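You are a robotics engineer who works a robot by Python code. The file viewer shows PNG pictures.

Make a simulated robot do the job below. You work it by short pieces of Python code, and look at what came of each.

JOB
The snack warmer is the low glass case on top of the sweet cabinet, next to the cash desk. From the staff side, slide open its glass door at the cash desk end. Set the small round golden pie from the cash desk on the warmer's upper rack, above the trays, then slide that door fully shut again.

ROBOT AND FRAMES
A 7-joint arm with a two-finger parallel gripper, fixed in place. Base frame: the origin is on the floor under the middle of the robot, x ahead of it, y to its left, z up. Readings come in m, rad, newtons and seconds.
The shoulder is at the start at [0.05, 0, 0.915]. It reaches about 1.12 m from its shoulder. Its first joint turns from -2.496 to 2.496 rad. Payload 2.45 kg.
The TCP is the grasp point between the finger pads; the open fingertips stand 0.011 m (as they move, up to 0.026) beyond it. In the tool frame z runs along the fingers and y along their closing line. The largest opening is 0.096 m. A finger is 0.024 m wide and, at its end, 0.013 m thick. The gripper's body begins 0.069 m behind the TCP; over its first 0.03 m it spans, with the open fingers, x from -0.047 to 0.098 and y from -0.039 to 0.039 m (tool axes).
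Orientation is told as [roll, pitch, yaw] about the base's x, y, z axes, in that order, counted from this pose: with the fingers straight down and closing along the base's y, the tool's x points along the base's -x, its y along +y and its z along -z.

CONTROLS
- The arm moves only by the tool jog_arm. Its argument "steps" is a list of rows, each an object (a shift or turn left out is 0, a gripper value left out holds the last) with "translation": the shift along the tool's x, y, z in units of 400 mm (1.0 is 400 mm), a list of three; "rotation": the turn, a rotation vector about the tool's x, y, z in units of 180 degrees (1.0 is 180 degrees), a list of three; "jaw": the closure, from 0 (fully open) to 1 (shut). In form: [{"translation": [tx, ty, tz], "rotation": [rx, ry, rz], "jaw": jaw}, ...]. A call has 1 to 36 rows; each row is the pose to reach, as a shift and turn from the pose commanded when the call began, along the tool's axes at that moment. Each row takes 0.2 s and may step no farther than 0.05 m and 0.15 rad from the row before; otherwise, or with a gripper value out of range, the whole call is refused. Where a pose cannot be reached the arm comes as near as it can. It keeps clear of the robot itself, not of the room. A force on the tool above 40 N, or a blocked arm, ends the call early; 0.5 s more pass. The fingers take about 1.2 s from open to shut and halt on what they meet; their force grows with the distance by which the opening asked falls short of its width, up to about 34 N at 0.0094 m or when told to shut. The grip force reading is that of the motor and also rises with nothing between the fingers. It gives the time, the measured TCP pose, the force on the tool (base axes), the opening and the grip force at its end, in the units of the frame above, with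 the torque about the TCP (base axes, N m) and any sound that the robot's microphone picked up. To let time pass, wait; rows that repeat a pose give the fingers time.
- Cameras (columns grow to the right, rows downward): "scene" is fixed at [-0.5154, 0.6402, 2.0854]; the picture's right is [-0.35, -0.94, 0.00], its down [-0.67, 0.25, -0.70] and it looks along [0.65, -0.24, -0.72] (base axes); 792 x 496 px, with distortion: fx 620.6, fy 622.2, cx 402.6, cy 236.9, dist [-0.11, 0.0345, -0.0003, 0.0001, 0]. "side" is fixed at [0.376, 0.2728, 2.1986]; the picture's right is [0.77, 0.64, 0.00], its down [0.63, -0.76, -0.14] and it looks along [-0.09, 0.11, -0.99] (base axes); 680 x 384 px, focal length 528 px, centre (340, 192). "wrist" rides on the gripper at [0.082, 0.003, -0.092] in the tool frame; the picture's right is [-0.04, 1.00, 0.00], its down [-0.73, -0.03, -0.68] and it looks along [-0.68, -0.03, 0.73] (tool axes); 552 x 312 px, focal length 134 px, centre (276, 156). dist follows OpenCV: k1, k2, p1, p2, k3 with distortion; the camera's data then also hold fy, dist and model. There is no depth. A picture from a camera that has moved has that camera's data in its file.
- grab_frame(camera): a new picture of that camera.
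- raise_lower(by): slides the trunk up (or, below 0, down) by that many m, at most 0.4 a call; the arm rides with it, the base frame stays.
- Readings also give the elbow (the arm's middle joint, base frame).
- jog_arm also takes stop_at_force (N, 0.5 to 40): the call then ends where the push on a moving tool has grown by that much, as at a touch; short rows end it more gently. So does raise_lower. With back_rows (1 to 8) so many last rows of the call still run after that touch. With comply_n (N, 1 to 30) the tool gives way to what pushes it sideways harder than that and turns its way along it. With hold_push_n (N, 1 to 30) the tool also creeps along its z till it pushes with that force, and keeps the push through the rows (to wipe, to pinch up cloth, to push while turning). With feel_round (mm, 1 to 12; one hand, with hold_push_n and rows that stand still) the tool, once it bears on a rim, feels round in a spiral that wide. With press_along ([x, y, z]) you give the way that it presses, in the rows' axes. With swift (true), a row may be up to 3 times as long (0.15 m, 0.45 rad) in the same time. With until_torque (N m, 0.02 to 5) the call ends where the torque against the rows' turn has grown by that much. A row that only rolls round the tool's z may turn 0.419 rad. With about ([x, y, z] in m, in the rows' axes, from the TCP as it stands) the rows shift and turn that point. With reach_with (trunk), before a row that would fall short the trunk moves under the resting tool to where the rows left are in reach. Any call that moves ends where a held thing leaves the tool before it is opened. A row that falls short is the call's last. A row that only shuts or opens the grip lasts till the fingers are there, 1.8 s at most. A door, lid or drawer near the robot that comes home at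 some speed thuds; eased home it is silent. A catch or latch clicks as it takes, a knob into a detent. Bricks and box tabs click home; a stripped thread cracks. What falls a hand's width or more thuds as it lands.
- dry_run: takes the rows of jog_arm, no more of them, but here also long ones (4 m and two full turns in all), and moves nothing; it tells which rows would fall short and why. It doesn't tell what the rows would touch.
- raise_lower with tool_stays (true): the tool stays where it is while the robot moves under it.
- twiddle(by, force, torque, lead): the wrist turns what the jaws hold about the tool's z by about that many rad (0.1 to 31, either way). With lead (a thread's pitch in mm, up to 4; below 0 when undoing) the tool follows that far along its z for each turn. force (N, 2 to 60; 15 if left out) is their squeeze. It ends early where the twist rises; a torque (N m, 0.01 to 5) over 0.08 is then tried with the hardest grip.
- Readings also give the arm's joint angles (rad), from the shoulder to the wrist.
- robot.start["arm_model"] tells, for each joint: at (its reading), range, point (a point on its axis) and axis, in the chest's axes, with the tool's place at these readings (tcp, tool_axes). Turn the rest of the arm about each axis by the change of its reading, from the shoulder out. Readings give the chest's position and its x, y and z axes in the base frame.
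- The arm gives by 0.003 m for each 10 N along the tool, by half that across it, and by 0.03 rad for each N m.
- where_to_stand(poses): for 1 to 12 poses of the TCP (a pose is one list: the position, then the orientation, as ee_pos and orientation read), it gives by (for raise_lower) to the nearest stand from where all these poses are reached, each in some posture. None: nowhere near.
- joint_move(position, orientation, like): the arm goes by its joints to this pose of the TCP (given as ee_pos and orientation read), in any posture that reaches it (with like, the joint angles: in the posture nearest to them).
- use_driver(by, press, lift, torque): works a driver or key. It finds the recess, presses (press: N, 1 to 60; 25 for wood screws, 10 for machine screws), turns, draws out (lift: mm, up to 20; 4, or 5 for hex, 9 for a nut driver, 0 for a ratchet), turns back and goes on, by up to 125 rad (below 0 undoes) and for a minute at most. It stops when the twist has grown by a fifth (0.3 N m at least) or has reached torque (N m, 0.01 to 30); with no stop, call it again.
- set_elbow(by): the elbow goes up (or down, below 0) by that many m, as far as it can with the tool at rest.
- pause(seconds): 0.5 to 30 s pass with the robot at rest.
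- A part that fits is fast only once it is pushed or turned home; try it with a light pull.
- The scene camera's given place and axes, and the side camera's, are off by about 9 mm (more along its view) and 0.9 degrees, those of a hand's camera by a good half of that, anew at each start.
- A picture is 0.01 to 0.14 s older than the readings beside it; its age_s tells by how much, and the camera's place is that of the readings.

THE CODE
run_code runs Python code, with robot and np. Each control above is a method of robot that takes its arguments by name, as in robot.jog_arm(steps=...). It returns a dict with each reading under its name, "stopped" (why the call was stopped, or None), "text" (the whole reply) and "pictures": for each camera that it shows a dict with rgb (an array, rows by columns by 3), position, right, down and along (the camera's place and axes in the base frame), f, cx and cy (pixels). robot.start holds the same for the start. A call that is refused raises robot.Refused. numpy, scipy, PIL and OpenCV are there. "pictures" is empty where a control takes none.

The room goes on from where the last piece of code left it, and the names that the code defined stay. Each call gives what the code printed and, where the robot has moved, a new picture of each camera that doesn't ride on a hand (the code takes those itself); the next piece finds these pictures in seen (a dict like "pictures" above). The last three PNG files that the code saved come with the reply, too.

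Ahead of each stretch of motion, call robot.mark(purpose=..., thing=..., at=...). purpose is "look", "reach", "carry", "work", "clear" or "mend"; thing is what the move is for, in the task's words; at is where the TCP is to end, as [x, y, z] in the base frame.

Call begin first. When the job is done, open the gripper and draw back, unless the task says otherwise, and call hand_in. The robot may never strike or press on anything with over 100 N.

Request:
begin()

```text
The code runs in /workdir/runs/start0.
t: 0.0
ee_pos: [0.52, -0.0553, 1.1426]
orientation: [0.002, -0.001, 0.001]
force: [0.8, 0.1, 0.5]
moment: [0.05, 0.0, 0.01]
grip_width: 0.0961
grasp_force: 0.1
joint angles: [0.106, 0.099, 0.009, 0.325, -0.017, 0.513, -0.112]
elbow: [0.2981, -0.0319, 1.4575]
trunk travel left (down, up): [-0.575, 0.065]
chest position: [-0.0001, -0.0002, 0.9999]
chest axes: [[1.0, 0.0, 0.0], [0.0, 1.0, -0.0001], [0.0, 0.0001, 1.0]]
at 0 s; pictures: scene, side
```

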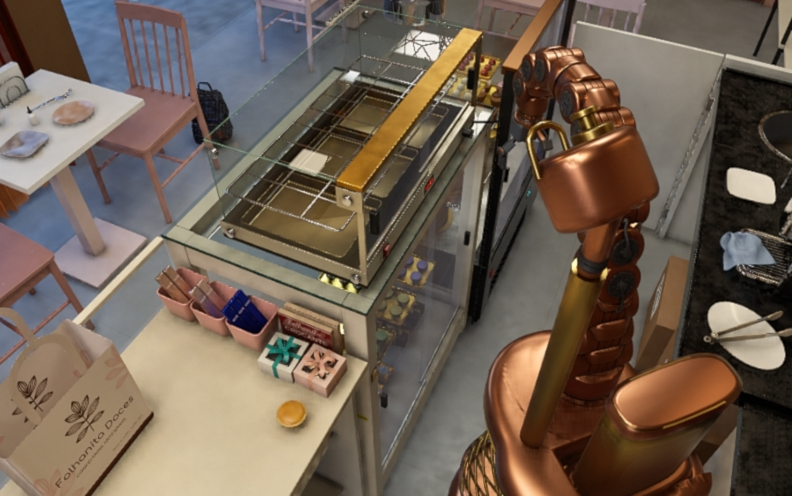

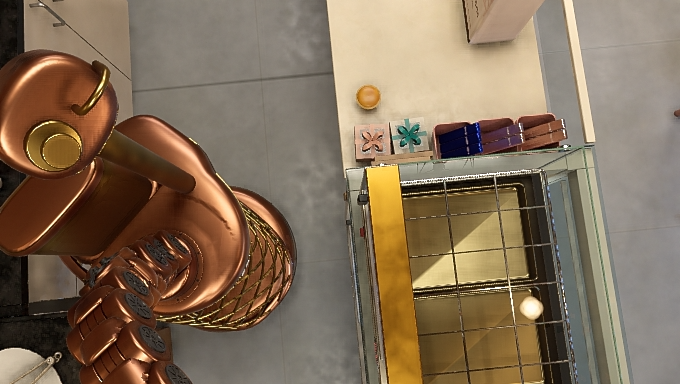

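```python
import numpy as np, cv2
from PIL import Image
S=robot.start
print({k:v for k,v in S.items() if k not in('pictures','text')})
P={}
for c in ['scene','side','wrist']:
    r=robot.grab_frame(camera=c)
    p=r['pictures'][c]; P[c]=p
    print(c,{k:v for k,v in p.items() if k!='rgb'})
def save(im,name,box=None,s=2):
    im=Image.fromarray(np.asarray(im).astype(np.uint8))
    if box: im=im.crop(box)
    im=im.resize((int(im.width*s),int(im.height*s)),Image.BICUBIC); im.save(name)
save(P['scene']['rgb'],'scene.png',(150,0,550,460),3)
save(P['side']['rgb'],'side.png',(300,40,640,384),3)
save(P['wrist']['rgb'],'wrist.png',None,2.5)
```

```text
{'stopped': None, 't': 0.0, 'ee_pos': [0.52, -0.0553, 1.1426], 'orientation': [0.002, -0.001, 0.001], 'force': [0.8, 0.1, 0.5], 'moment': [0.05, 0.0, 0.01], 'grip_width': 0.0961, 'grasp_force': 0.1, 'joint angles': [0.106, 0.099, 0.009, 0.325, -0.017, 0.513, -0.112], 'elbow': [0.2981, -0.0319, 1.4575], 'trunk travel left (down, up)': [-0.575, 0.065], 'chest position': [-0.0001, -0.0002, 0.9999], 'chest axes': [[1.0, 0.0, 0.0], [0.0, 1.0, -0.0001], [0.0, 0.0001, 1.0]], 'arm_model': {'at': [0.10577, 0.10018, 0.0096, 0.32481, -0.01833, 0.51382, -0.11135], 'range': [[-2.46091, 2.46091], [-0.41888, 0.64577], [-0.62832, 0.62832], [-0.29671, 0.64577], [-2.86234, 2.86234], [-0.68068, 0.68068], [-3.00197, 3.00197]], 'point': [[0.05, -0.0001, -0.0849], [0.0707, -0.0023, 0.1377], [0.1117, -0.0073, 0.2709], [0.2951, -0.0312, 0.4547], [0.3643, -0.0389, 0.4527], [0.5191, -0.0561, 0.3541], [0.5191, -0.0561, 0.2941]], 'axis': [[0.0, 0.0001, -1.0], [0.3165, 2.9833, 0.0002], [1.8996, -0.2015, -0.5925], [0.4444, 3.9746, 0.0731], [0.9934, -0.1105, -0.0294], [0.3318, 2.9816, 0.0001], [-0.0001, 0.0, -1.0]], 'slides': [False, False, False, False, False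, False, False], 'tcp': [0.519, -0.0561, 0.1425], 'tool_axes': [[-1.0, -0.0006, 0.0001], [-0.0006, 1.0, 0.0], [-0.0001, 0.0, -1.0]]}}
scene {'position': array([-0.5154,  0.6402,  2.0854]), 'right': array([-0.3451, -0.9386,  0.    ]), 'down': array([-0.6729,  0.2474, -0.6971]), 'along': array([ 0.6543, -0.2406, -0.717 ]), 'f': 620.6, 'cx': 402.6, 'cy': 236.9, 'fy': 622.2, 'dist': array([-1.10e-01,  3.45e-02, -3.00e-04,  1.00e-04,  0.00e+00]), 'model': 'radial', 'age_s': 0.101}
side {'position': array([0.376 , 0.2728, 2.1986]), 'right': array([0.7687, 0.6396, 0.    ]), 'down': array([ 0.6335, -0.7614, -0.1375]), 'along': array([-0.0879,  0.1057, -0.9905]), 'f': 527.5, 'cx': 340.0, 'cy': 192.0, 'age_s': 0.128}
wrist {'position': array([ 0.4384, -0.0516,  1.2332]), 'right': array([3.860e-02, 9.992e-01, 5.000e-04]), 'down': array([ 0.7333, -0.0286,  0.6793]), 'along': array([ 0.6788, -0.0259, -0.7339]), 'f': 134.2, 'cx': 276.0, 'cy': 156.0, 'age_s': 0.045}
at 0 s; pictures: scene.png, side.png, wrist.png
```

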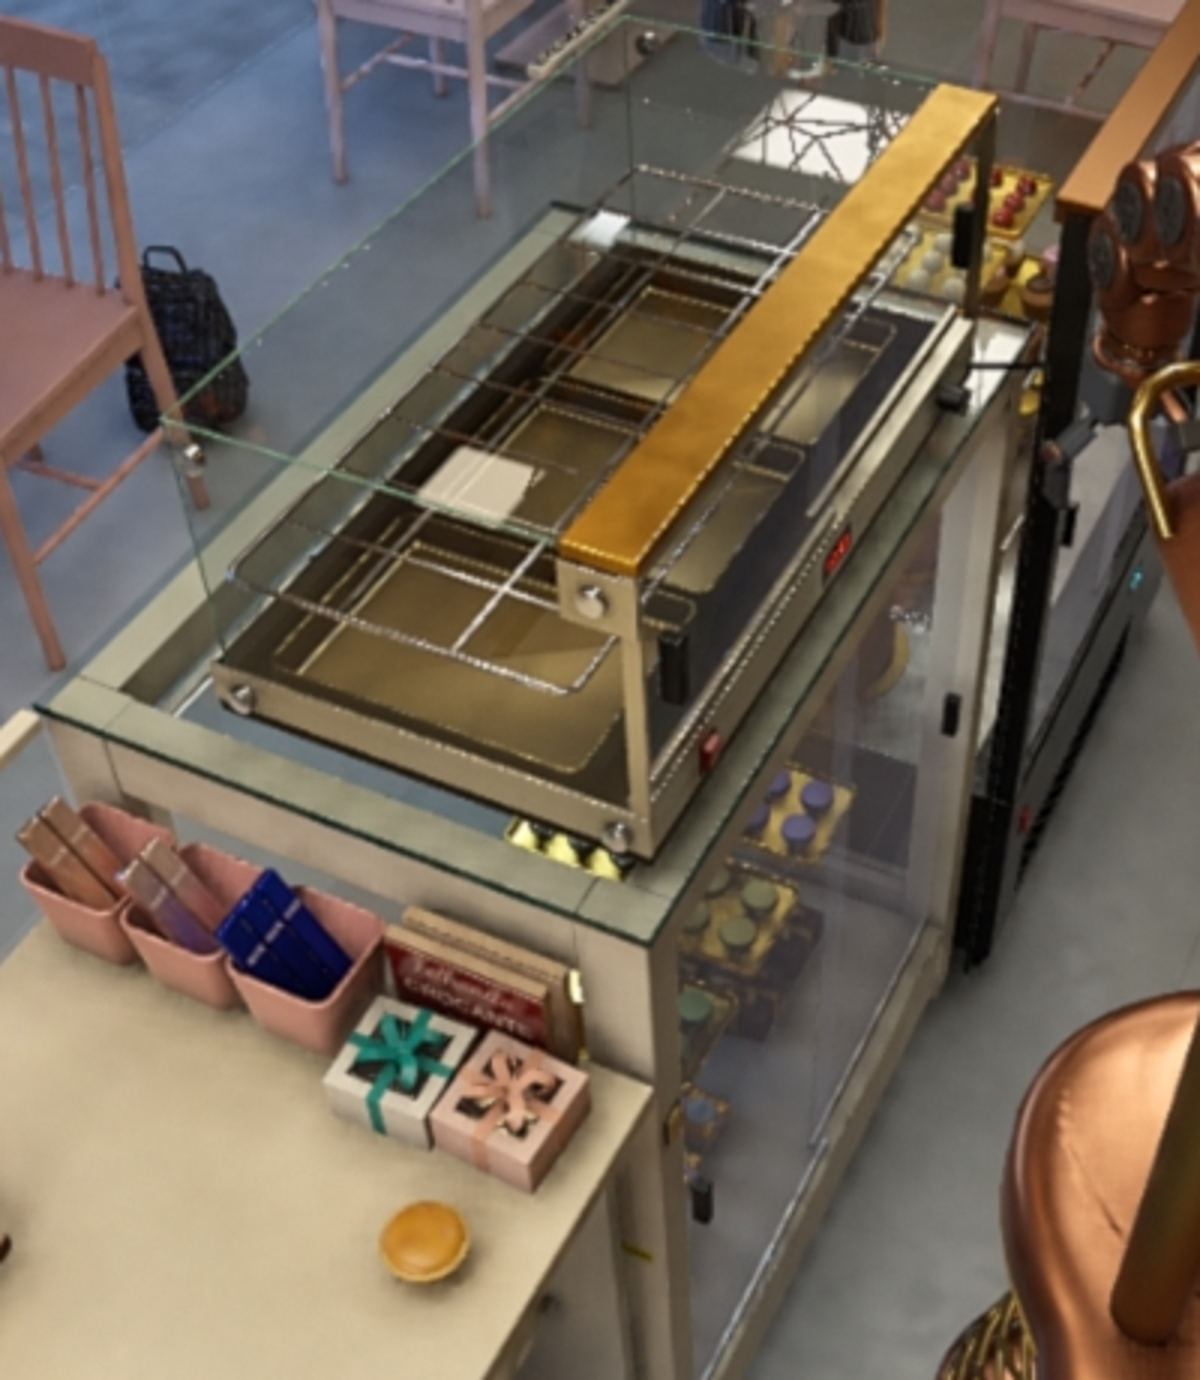

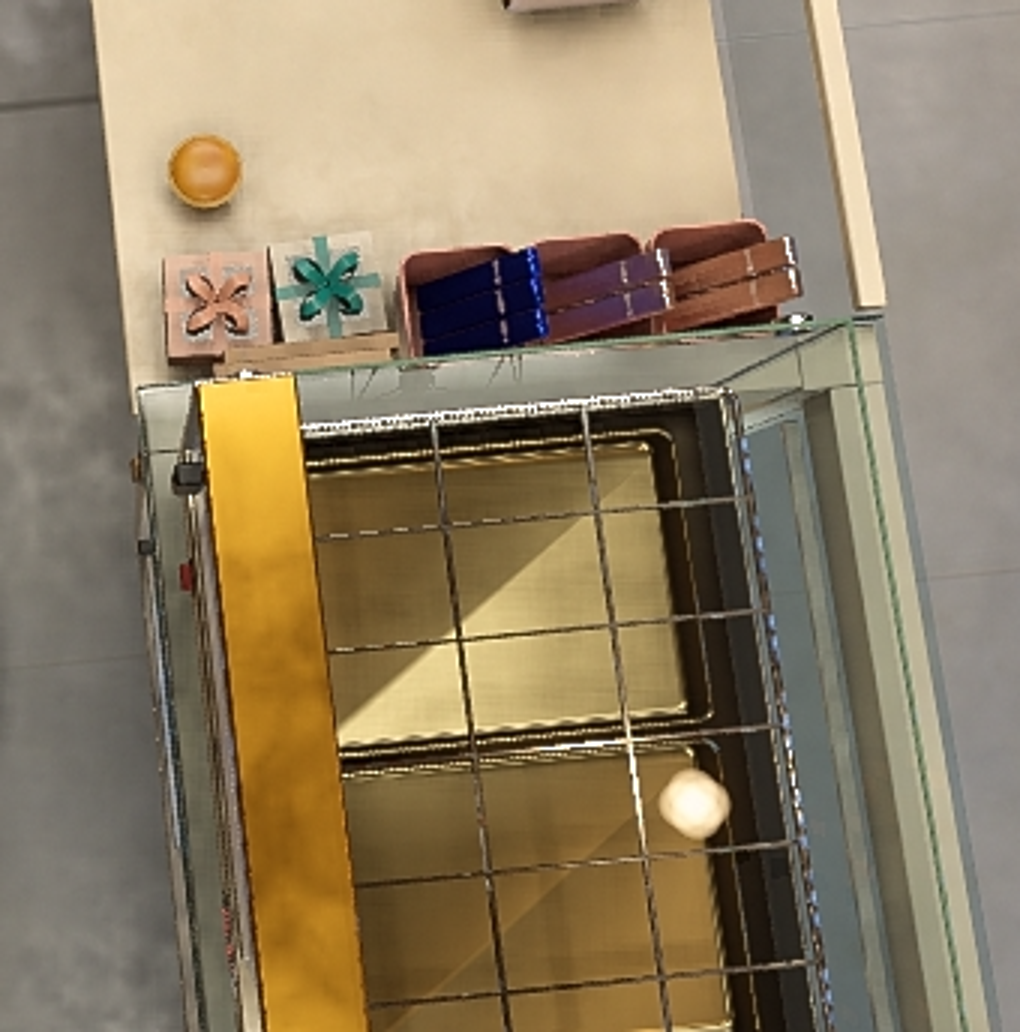

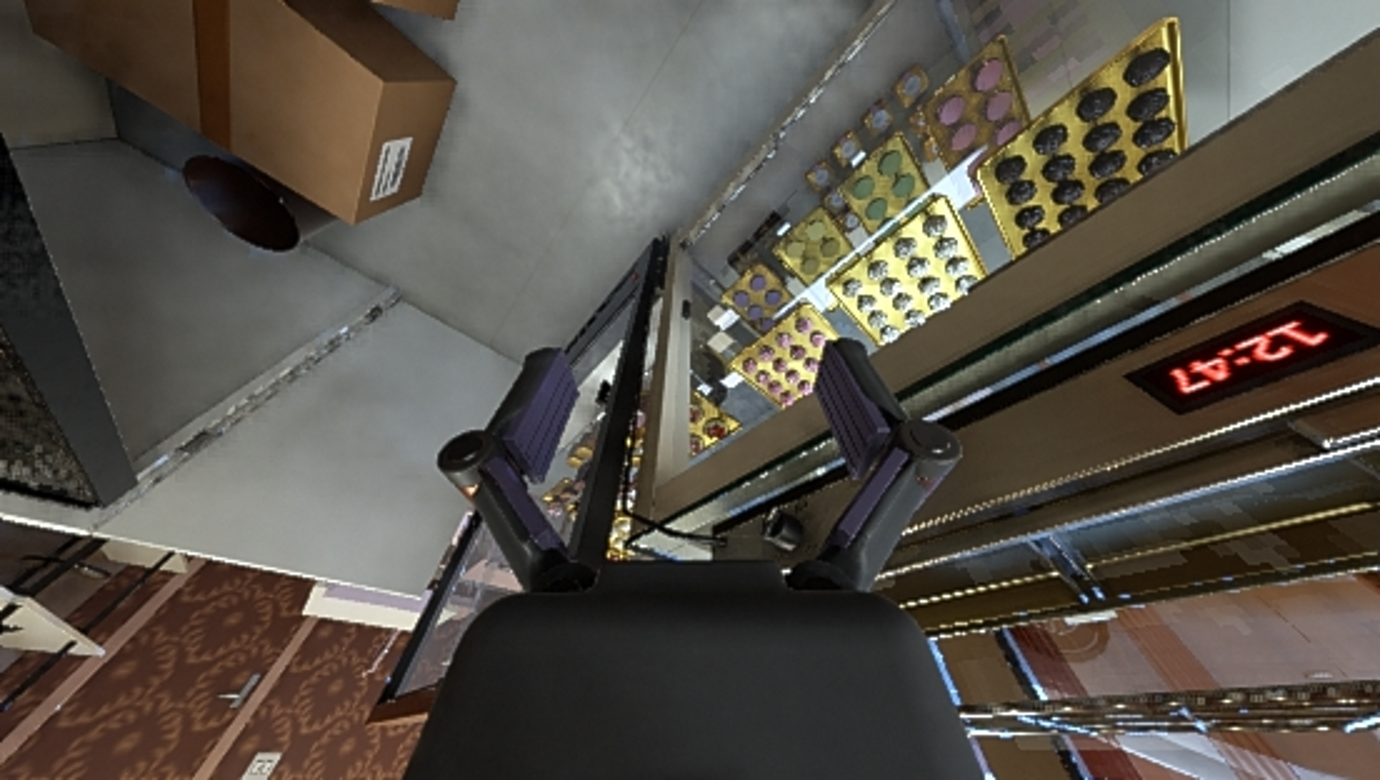

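```python
from PIL import ImageDraw
def avg(c,n=6):
    ims=[robot.grab_frame(camera=c)['pictures'][c] for _ in range(n)]
    p=dict(ims[-1]); p['rgb']=np.mean([i['rgb'].astype(float) for i in ims],0); return p
P['scene']=avg('scene'); P['side']=avg('side'); P['wrist']=avg('wrist')
def zoom(p,name,box,s=8,step=10,gamma=1.0,pts=None,lines=None):
    a=np.clip(255*(np.asarray(p['rgb'],float)/255)**gamma,0,255).astype(np.uint8)
    im=Image.fromarray(a).crop(box); im=im.resize((int(im.width*s),int(im.height*s)),Image.BICUBIC)
    d=ImageDraw.Draw(im)
    for x in range((box[0]//step+1)*step,box[2],step):
        X=(x-box[0]+.5)*s; d.line([X,0,X,8],fill=(0,255,255)); d.text((X+2,8),str(x),fill=(0,255,255))
    for y in range((box[1]//step+1)*step,box[3],step):
        Y=(y-box[1]+.5)*s; d.line([0,Y,8,Y],fill=(0,255,255)); d.text((10,Y-5),str(y),fill=(0,255,255))
    f=lambda q:((q[0]-box[0]+.5)*s,(q[1]-box[1]+.5)*s)
    if pts is not None:
        for q in pts:
            X,Y=f(q); d.ellipse([X-3,Y-3,X+3,Y+3],outline=(255,0,255))
    if lines is not None:
        for L in lines:
            d.line([f(q) for q in L],fill=(0,255,0))
    im.save(name)
def ray(p,uv):
    u,v=uv
    if 'dist' in p:
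        K=np.array([[p['f'],0,p['cx']],[0,p['fy'],p['cy']],[0,0,1.]])
        x,y=cv2.undistortPoints(np.array([[[u,v]]],float),K,np.array(p['dist']))[0,0]
    else: x,y=(u-p['cx'])/p['f'],(v-p['cy'])/p['f']
    d=x*np.array(p['right'])+y*np.array(p['down'])+np.array(p['along'])
    return np.array(p['position']),d/np.linalg.norm(d)
def proj(p,X):
    X=np.asarray(X,float)-p['position']; z=X@p['along']; x=X@p['right']/z; y=X@p['down']/z
    if 'dist' in p:
        k1,k2,p1,p2,k3=p['dist']; r2=x*x+y*y; g=1+k1*r2+k2*r2**2+k3*r2**3
        x,y=x*g+2*p1*x*y+p2*(r2+2*x*x), y*g+p1*(r2+2*y*y)+2*p2*x*y
    return np.stack([p['f']*x+p['cx'],p.get('fy',p['f'])*y+p['cy']],-1)
def tri(*obs):
    A=np.zeros((3,3));b=np.zeros(3);R=[ray(p,uv) for p,uv in obs]
    for o,d in R:
        M=np.eye(3)-np.outer(d,d);A+=M;b+=M@o
    X=np.linalg.solve(A,b)
    return X,[float(np.linalg.norm(np.cross(X-o,d))) for o,d in R]
def onz(p,uv,z):
    o,d=ray(p,uv); return o+d*(z-o[2])/d[2]
zoom(P['scene'],'a.png',(300,150,440,320),8,gamma=.8)
zoom(P['side'],'b.png',(335,140,455,290),8,gamma=.8)
zoom(P['scene'],'c.png',(190,90,370,260),7,gamma=.8)
```

```text
at 0 s; pictures: a.png, b.png, c.png
```

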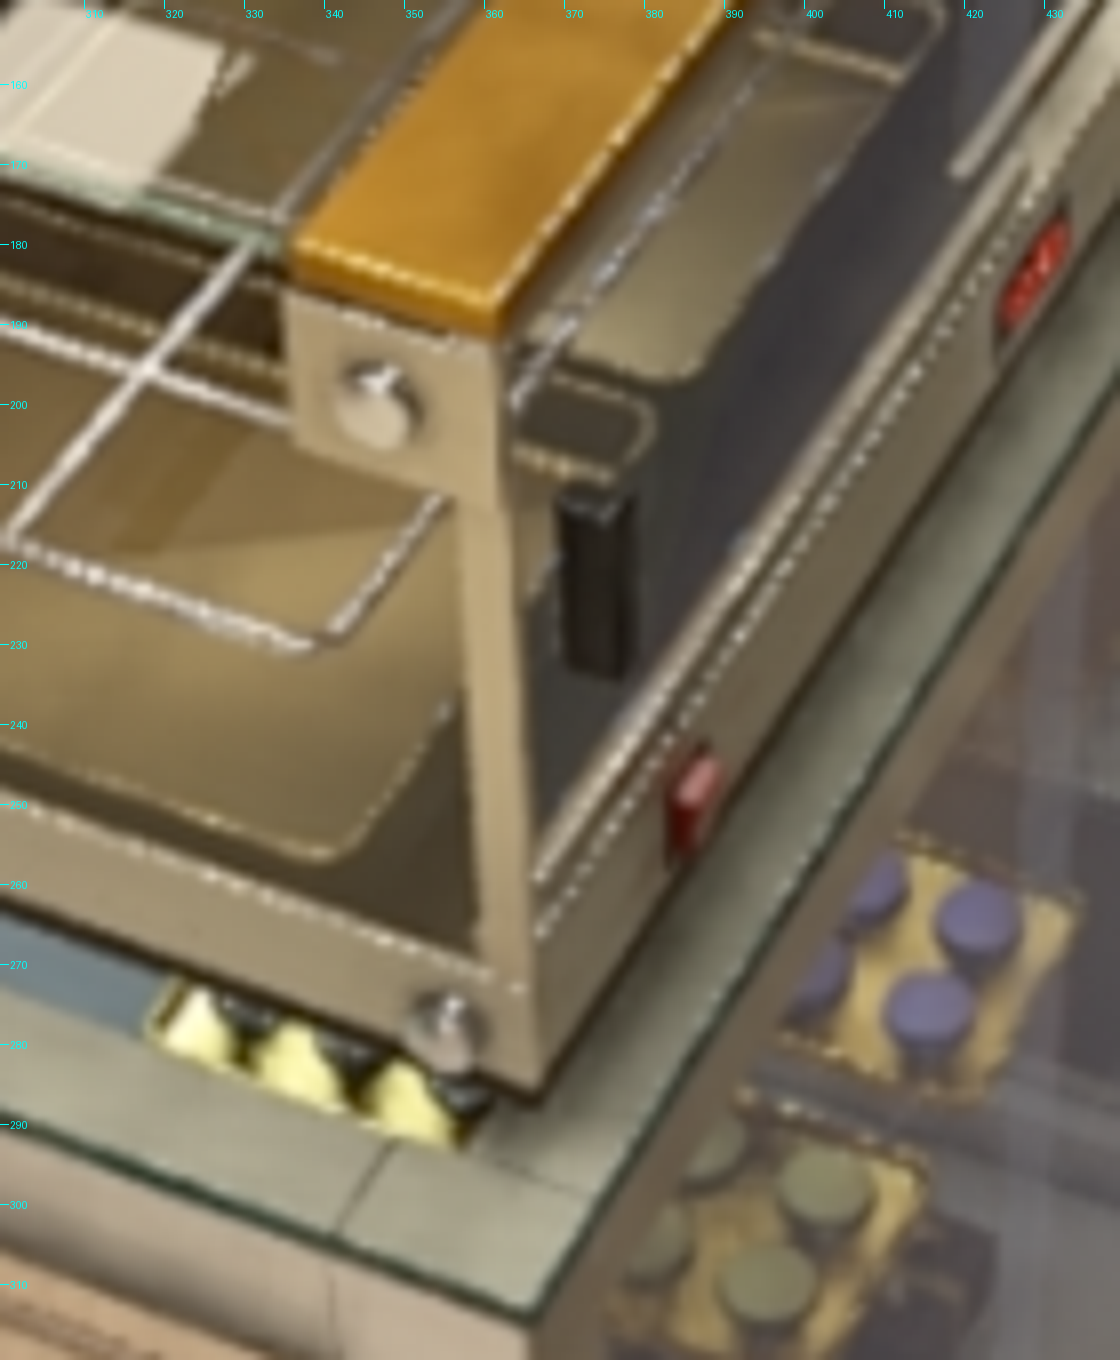

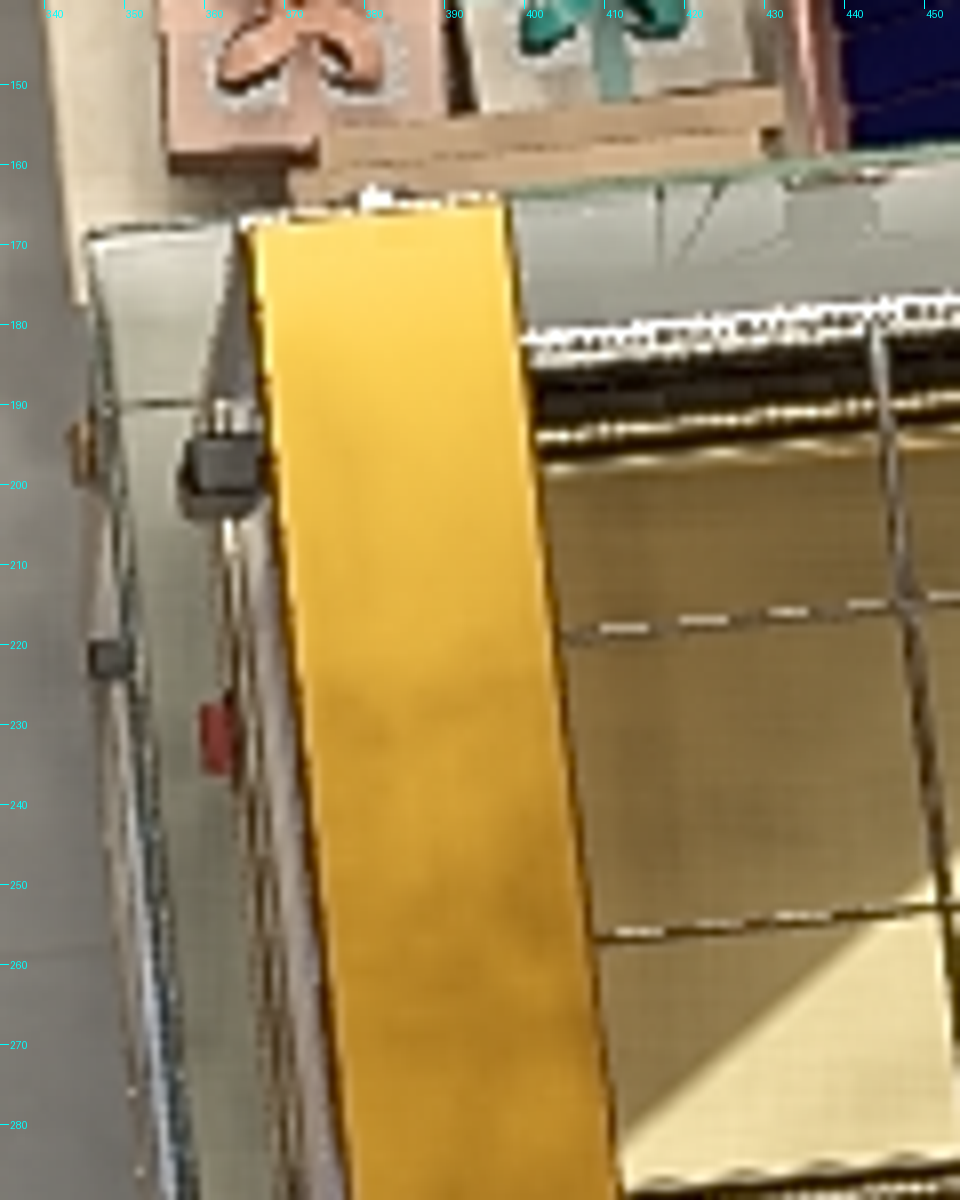

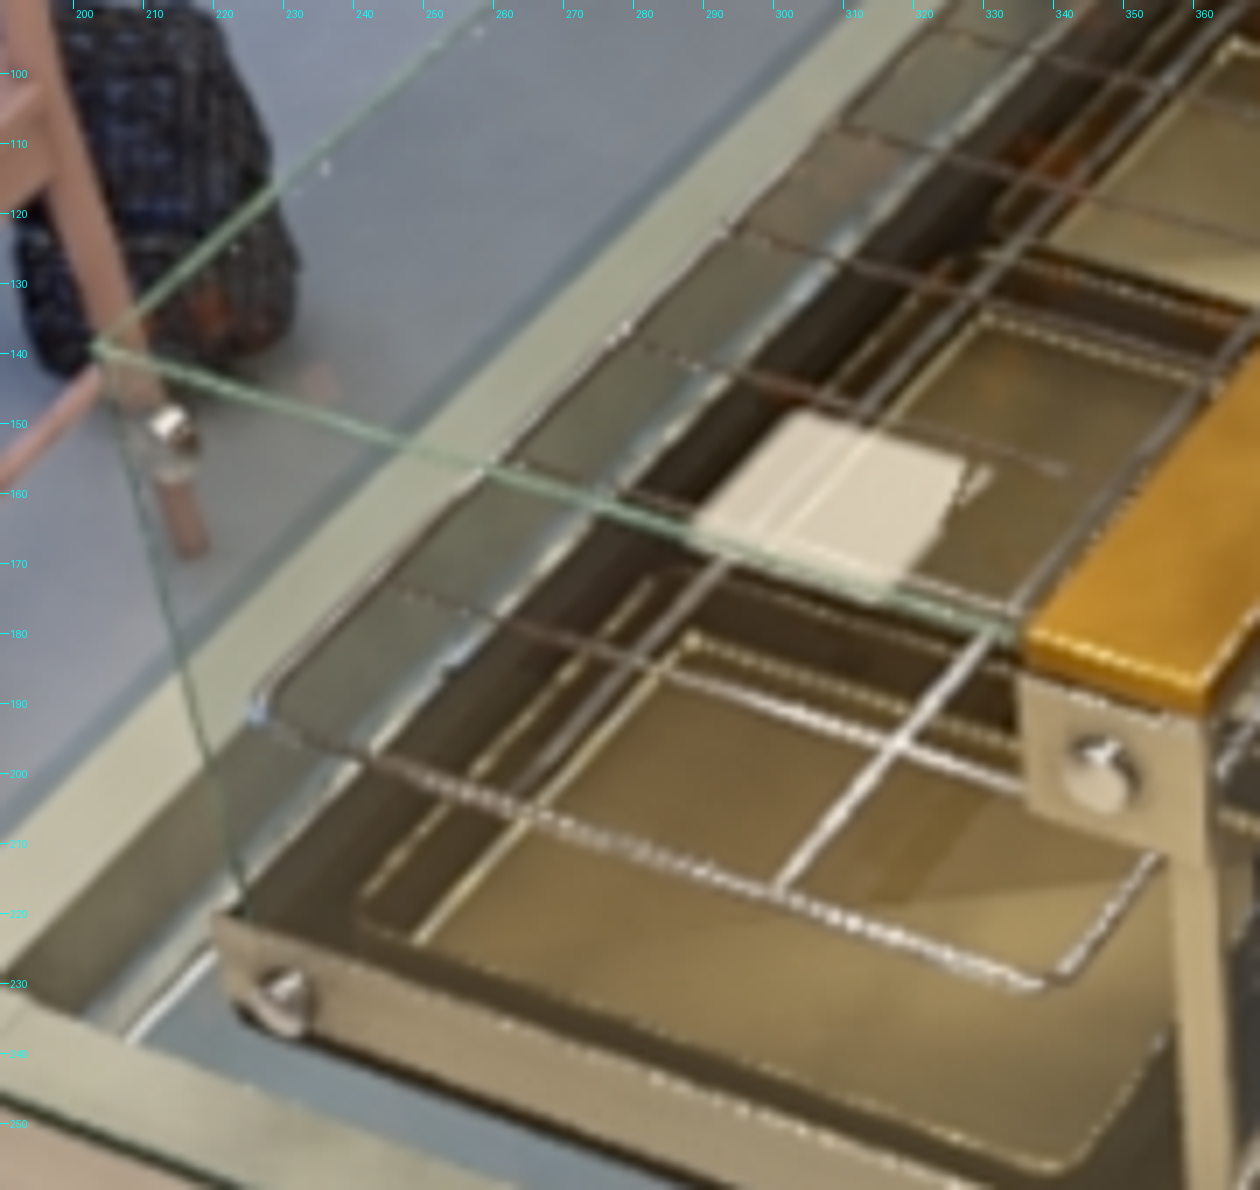

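```python
sc,sd,wr=P['scene'],P['side'],P['wrist']
C={'gold_front':((360.8,187),(365.5,167.5)),
'gold_back':((336,179.7),(397.5,165)),
'handle_top':((374,211.5),(362.5,197.3)),
'cab_corner':((365.5,313),(345.5,169)),
'rackT1':((300.8,217),(444,180.5)),
'rackX11':((318,196),(447.8,215)),
'rackT2':((261.5,204),(495,176)),
'glass_back':((203,139),(583,146.5)),
'switch':((386.5,247),(361.8,231.5)),
'pie':((291,412),(367.8,96.8)),
'deskcorner':((367,362),(344,177)),
'pinkbow':((320.5,364),(372,139.5)),
'tealbow':((284,351.5),(408.5,134.5))}
for k,(a,b) in C.items():
    X,e=tri((sc,a),(sd,b)); print(k,X.round(4),np.round(e,4))
zoom(sc,'a.png',(240,320,380,450),8,gamma=1)
zoom(sd,'b.png',(330,65,440,185),8,gamma=1)
zoom(sd,'c.png',(400,140,620,384),5,gamma=.8)
```

```text
gold_front [0.3058 0.4206 1.3442] [0.0017 0.0017]
gold_back [0.3434 0.4573 1.3424] [0.0023 0.0023]
handle_top [0.3289 0.3908 1.2529] [0.0016 0.0016]
cab_corner [0.2502 0.442  1.049 ] [0.0008 0.0008]
rackT1 [0.4255 0.5223 1.1951] [0.0031 0.0031]
rackX11 [0.4718 0.4733 1.199 ] [0.0035 0.0035]
rackT2 [0.4957 0.592  1.1936] [0.0035 0.0035]
glass_back [0.5592 0.6757 1.3434] [0.0041 0.0041]
switch [0.3661 0.3543 1.1016] [0.0009 0.0009]
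pie [0.1598 0.6418 0.9091] [0.0006 0.0006]
deskcorner [0.2419 0.4489 0.8789] [0.0008 0.0008]
pinkbow [0.2397 0.5559 0.9312] [0.0028 0.0028]
tealbow [0.3006 0.6239 0.9283] [0.0029 0.0029]
at 0 s; pictures: a.png, b.png, c.png
```

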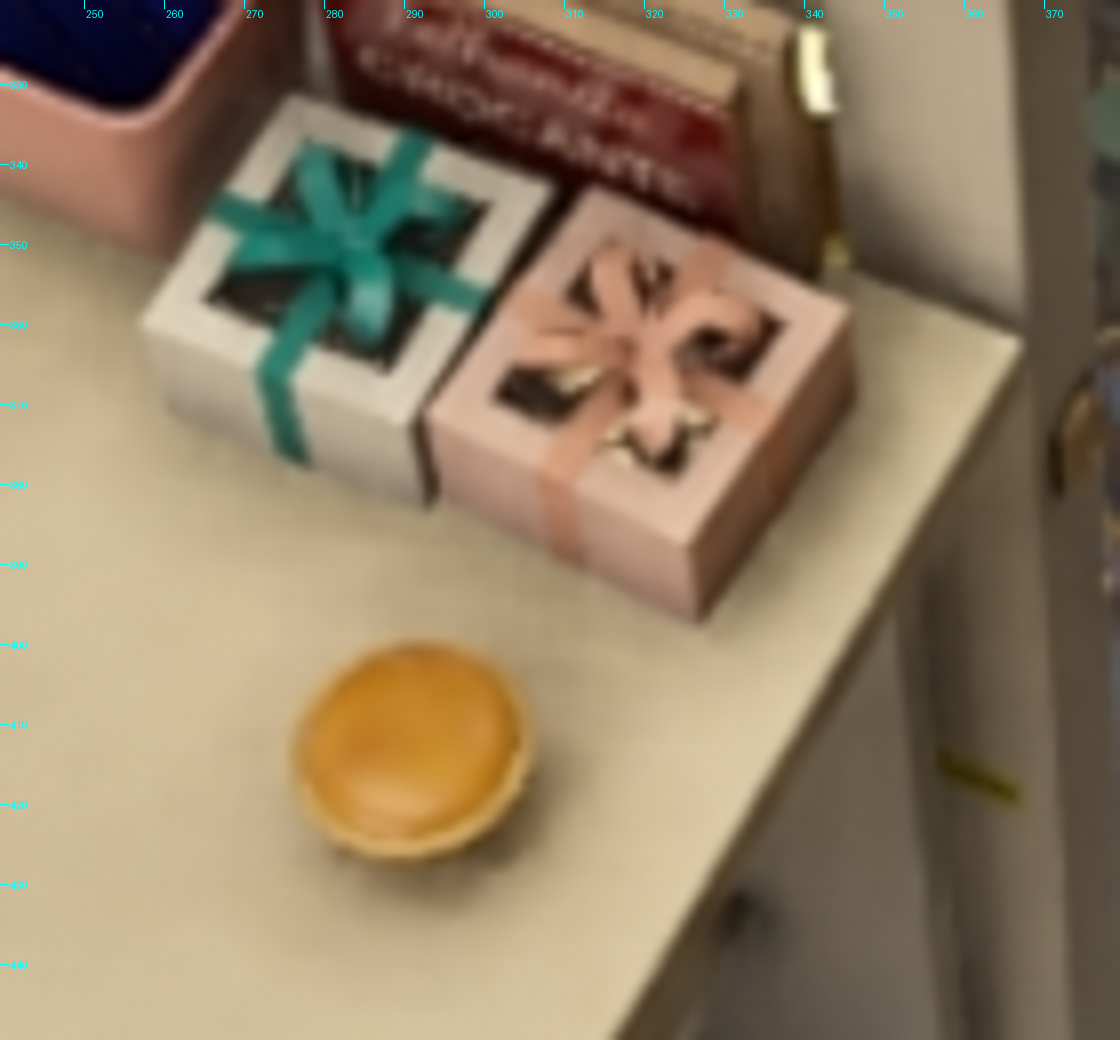

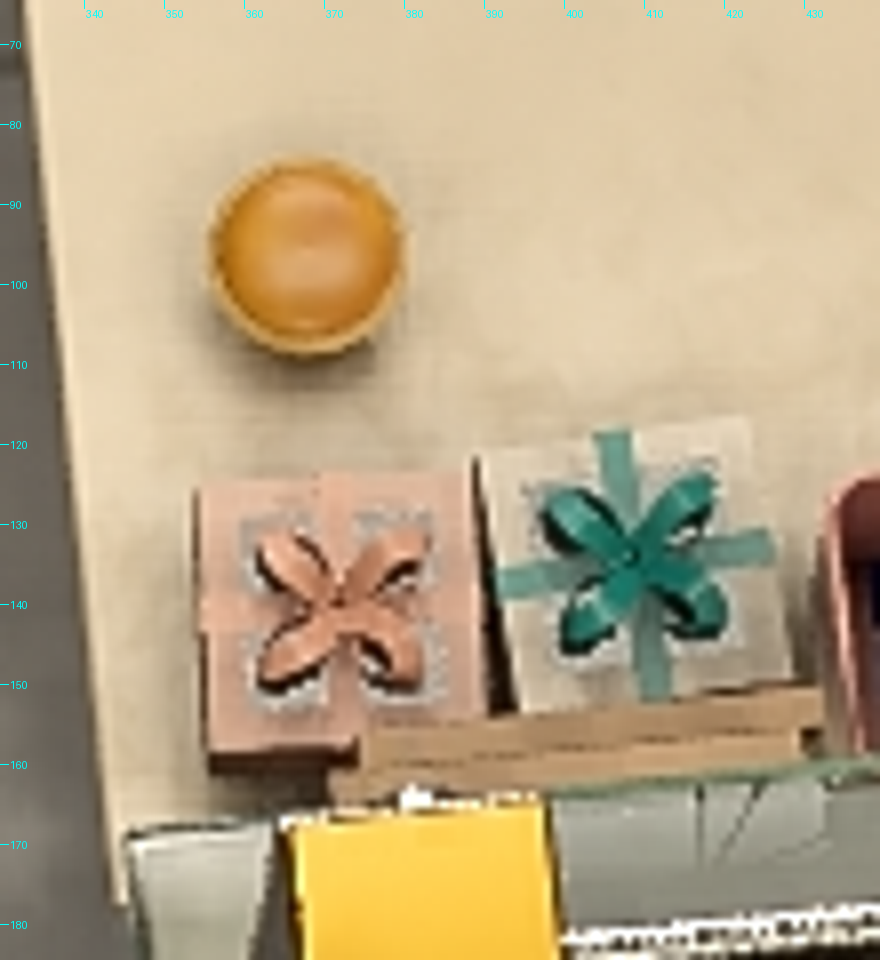

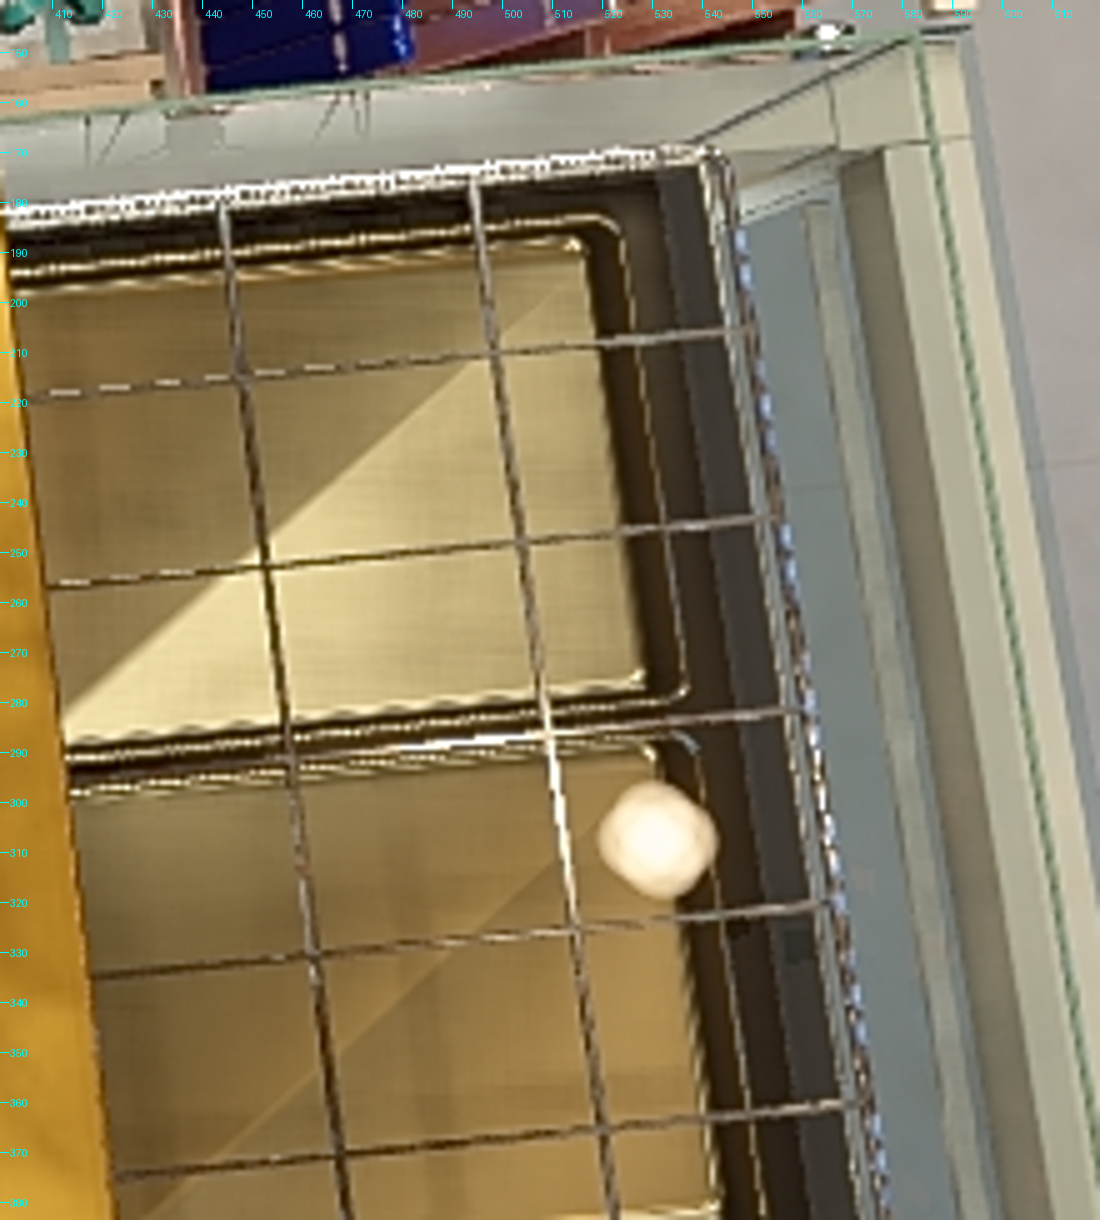

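```python
O=np.array([0.3058,0.4206,0]); a=np.radians(45.2)
V=np.array([np.cos(a),np.sin(a),0]); U=np.array([np.sin(a),-np.cos(a),0]); Z=np.array([0,0,1.])
def W(X): X=np.asarray(X)-O; return np.array([X@U,X@V,X[2]])
def B(u,v,z): return O+u*U+v*V+z*Z
def onw(p,uv,ax,val):
    o,d=ray(p,uv); n=[U,V,Z][ax]; t=(val-(o-O)@n)/(d@n); return W(o+t*d)
for k,(a_,b_) in C.items():
    X,e=tri((sc,a_),(sd,b_)); print(k,W(X).round(4))
print('rack front corner',onw(sc,(340,230.5),2,1.196), onw(sc,(354,212),2,1.196), onw(sc,(392,162),2,1.196))
for q in [(361.5,192),(362,213),(357,211.5),(337,205),(365,273.5),(366.5,286),(335,186)]:
    print(q,onw(sc,q,0,0.0).round(4))
for q in [(369.5,211),(376,214),(378.5,210),(370.5,232),(376.5,234.5)]:
    print('h',q,onw(sc,q,0,0.031).round(4))
for q in [(358.5,194),(367,193.5),(359,201),(367,200.5)]:
    print('hs',q,onw(sd,q,2,1.253).round(4))
print('gold far',onw(sc,(482,32),2,1.344),onw(sc,(463.5,28.5),2,1.344))
zoom(sc,'a.png',(400,10,560,200),7,gamma=.7)
zoom(wr,'b.png',(276,60,552,312),5,step=20,gamma=.7)
```

```text
gold_front [ 0.     -0.      1.3442]
gold_back [8.0000e-04 5.2500e-02 1.3424e+00]
handle_top [ 0.0374 -0.0048  1.2529]
cab_corner [-0.0545 -0.024   1.049 ]
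rackT1 [0.0133 0.1565 1.1951]
rackX11 [0.0806 0.1544 1.199 ]
rackT2 [0.014  0.2554 1.1936]
glass_back [1.0000e-04 3.5960e-01 1.3434e+00]
switch [ 0.0895 -0.0045  1.1016]
pie [-0.2594  0.0541  0.9091]
deskcorner [-0.0653 -0.025   0.8789]
pinkbow [-0.1423  0.0494  0.9312]
tealbow [-0.1469  0.1406  0.9283]
rack front corner [0.01242147 0.05983662 1.196     ] [0.07218065 0.05930325 1.196     ] [0.25356608 0.05756111 1.196     ]
(361.5, 192) [ 0.     -0.0027  1.3329]
(362, 213) [-0.0000e+00 -1.0000e-03  1.2795e+00]
(357, 211.5) [-0.      0.0097  1.2792]
(337, 205) [-0.      0.0528  1.2793]
(365, 273.5) [0.     0.0012 1.105 ]
(366.5, 286) [-0.0000e+00 -4.0000e-04  1.0652e+00]
(335, 186) [-0.      0.0529  1.3272]
h (369.5, 211) [ 3.1000e-02 -2.0000e-04  1.2577e+00]
h (376, 214) [ 0.031  -0.0142  1.2553]
h (378.5, 210) [ 0.031  -0.02    1.2681]
h (370.5, 232) [ 0.031  -0.      1.1998]
h (376.5, 234.5) [ 0.031  -0.0134  1.1984]
hs (358.5, 194) [ 0.0301 -0.01    1.253 ]
hs (367, 193.5) [0.0307 0.0054 1.253 ]
hs (359, 201) [ 0.0429 -0.0103  1.253 ]
hs (367, 200.5) [0.0434 0.0041 1.253 ]
gold far [ 0.6483068  -0.00634502  1.344     ] [0.64573925 0.04204099 1.344     ]
at 0 s; pictures: a.png, b.png
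```

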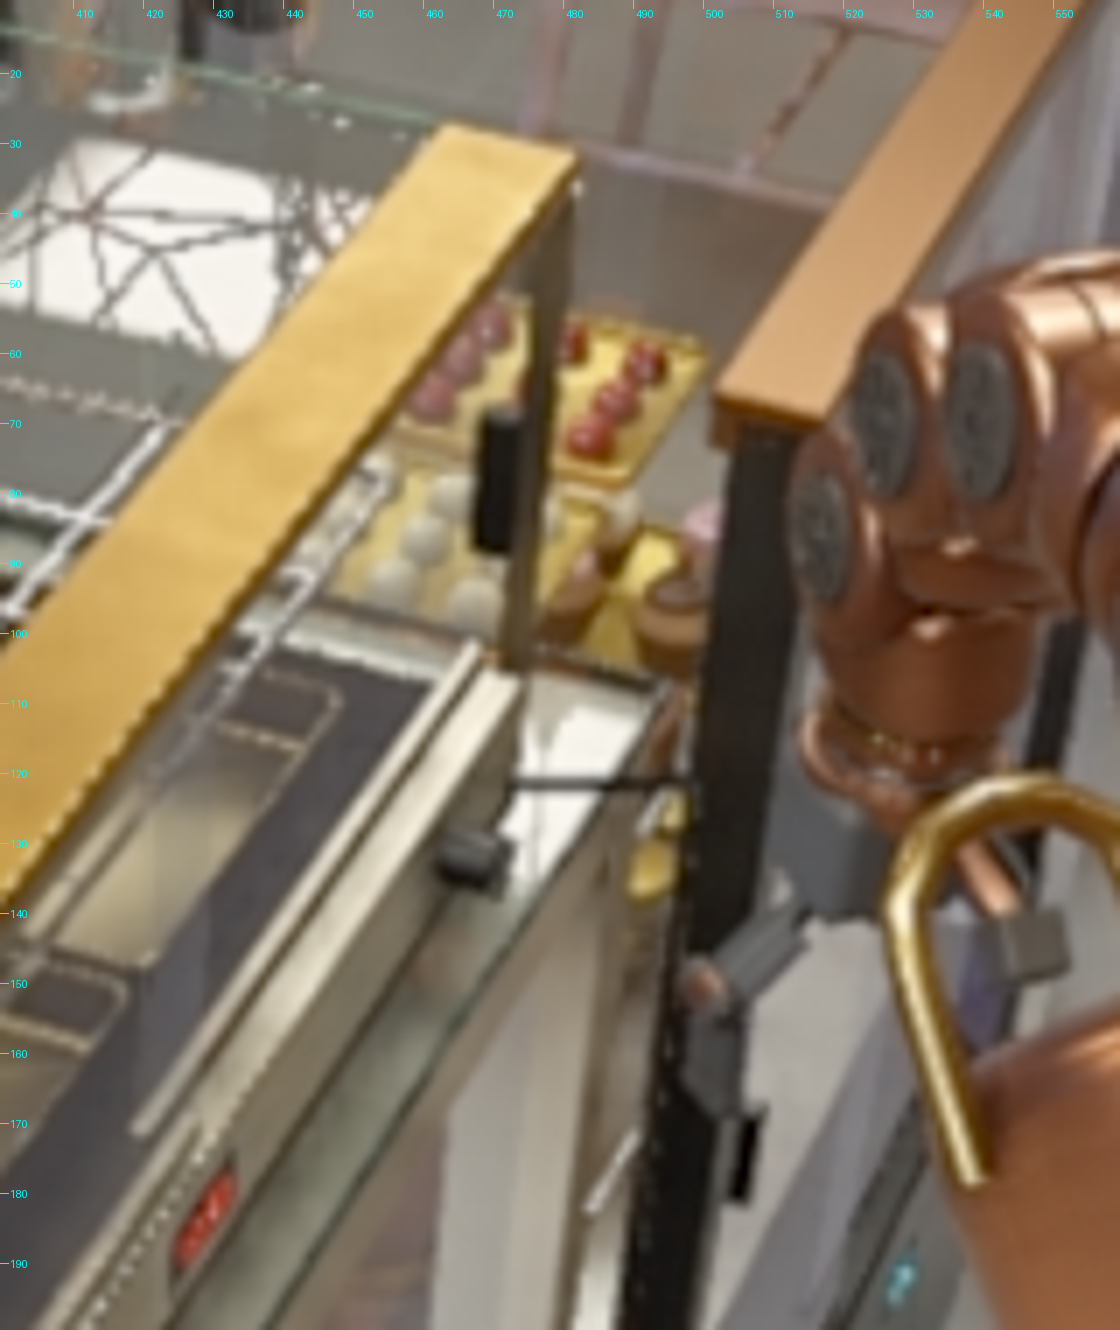

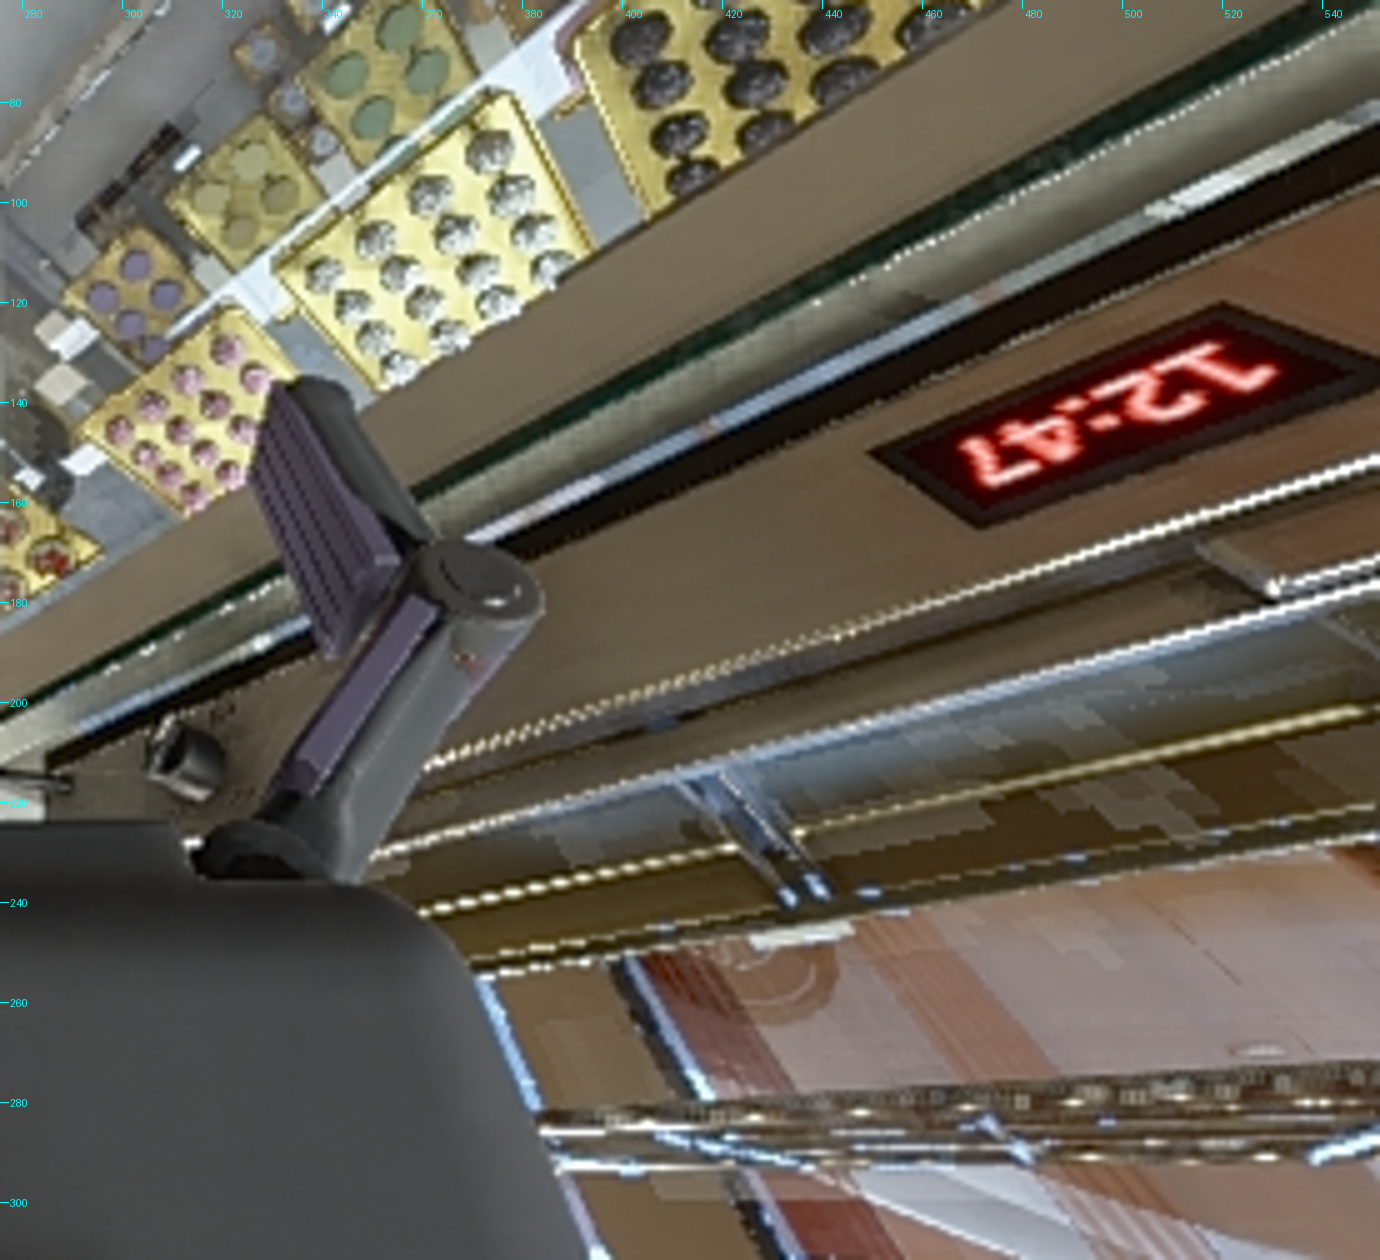

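```python
for k,(a_,b_) in {'disp':((428.8,184),(498,141.5)),'knob':((467,132.5),(312,211)),'cabhandle':((467,238),(274.3,123.5)),'purple1':((421.7,264.5),(295.7,118.7)),'purple2':((415.5,276),(302.7,112.3))}.items():
    X,e=tri((sc,a_),(wr,b_)); print(k,W(X).round(4),np.round(e,4))
from scipy.spatial.transform import Rotation as Rot, Slerp
R0=np.diag([-1.,1,-1])
def o2R(o): return Rot.from_euler('xyz',o).as_matrix()@R0
def R2o(R): return Rot.from_matrix(R@R0.T).as_euler('xyz')
def Rt(pitch,yaw=0,up=False):
    # fingers along V (turned by yaw about Z), pitched down; camera below (or above if up)
    p=np.radians(pitch); y=np.radians(yaw)
    f=np.cos(y)*V-np.sin(y)*U
    z=np.cos(p)*f-np.sin(p)*Z; x=-np.sin(p)*f-np.cos(p)*Z
    if up: x=-x
    return np.stack([x,np.cross(z,x),z],1)
AM=S['arm_model']; q0=np.array(AM['at']); RG=np.array(AM['range'])
def fk(q,cz=1.0):
    R=np.eye(3);t=np.zeros(3);pts=[]
    for i in range(7):
        p=np.array(AM['point'][i]);ax=np.array(AM['axis'][i])
        pts.append(R@p+t)
        Ri=Rot.from_rotvec(ax*(q[i]-q0[i])).as_matrix()
        t=R@(p-Ri@p)+t; R=R@Ri
    off=np.array([0,0,cz])
    return R@np.array(AM['tcp'])+t+off, R@np.array(AM['tool_axes']).T, np.array(pts)+off
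from scipy.optimize import least_squares
def ik(X,R,qs,cz=1.0,w=0.003):
    def f(q):
        x,r,_=fk(q,cz); return np.r_[x-X,0.3*Rot.from_matrix(r@R.T).as_rotvec(),w*(q-qs)*np.array([1,3,2,4,1,3,1])*.3]
    s=least_squares(f,np.clip(qs,RG[:,0]+1e-3,RG[:,1]-1e-3),bounds=(RG[:,0],RG[:,1]))
    return s.x,np.linalg.norm(s.fun[:6])
for up in (False,True):
  for pit in (0,15,25,35,45):
    poses={'h0':B(.037,-.012,1.228),'h1':B(.30,-.012,1.228),'pie':B(-.259,.054,.905),'rack':B(.153,.068,1.22)}
    r=robot.where_to_stand(poses=[list(x)+list(R2o(Rt(pit,0,up))) for x in poses.values()])
    print(up,pit,r['text'])
```

```text
disp [ 0.3226 -0.0042  1.1078] [0.0076 0.0076]
knob [ 0.5617 -0.0182  1.1073] [0.0093 0.0093]
cabhandle [0.7116 0.0021 0.5498] [0.0072 0.0072]
purple1 [0.6495 0.1391 0.4085] [0.0034 0.0034]
purple2 [0.5887 0.1373 0.4106] [0.0039 0.0039]
solution.py:74: UserWarning: Gimbal lock detected. Setting third angle to zero since it is not possible to uniquely determine all angles.
False 0 by: -0.2
False 15 by: -0.1
False 25 by: -0.1
False 35 by: 0.0
False 45 by: 0.0
True 0 by: -0.2
True 15 by: -0.1
True 25 by: -0.1
True 35 by: 0.0
True 45 by: 0.0
at 0 s; pictures: scene, side
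```

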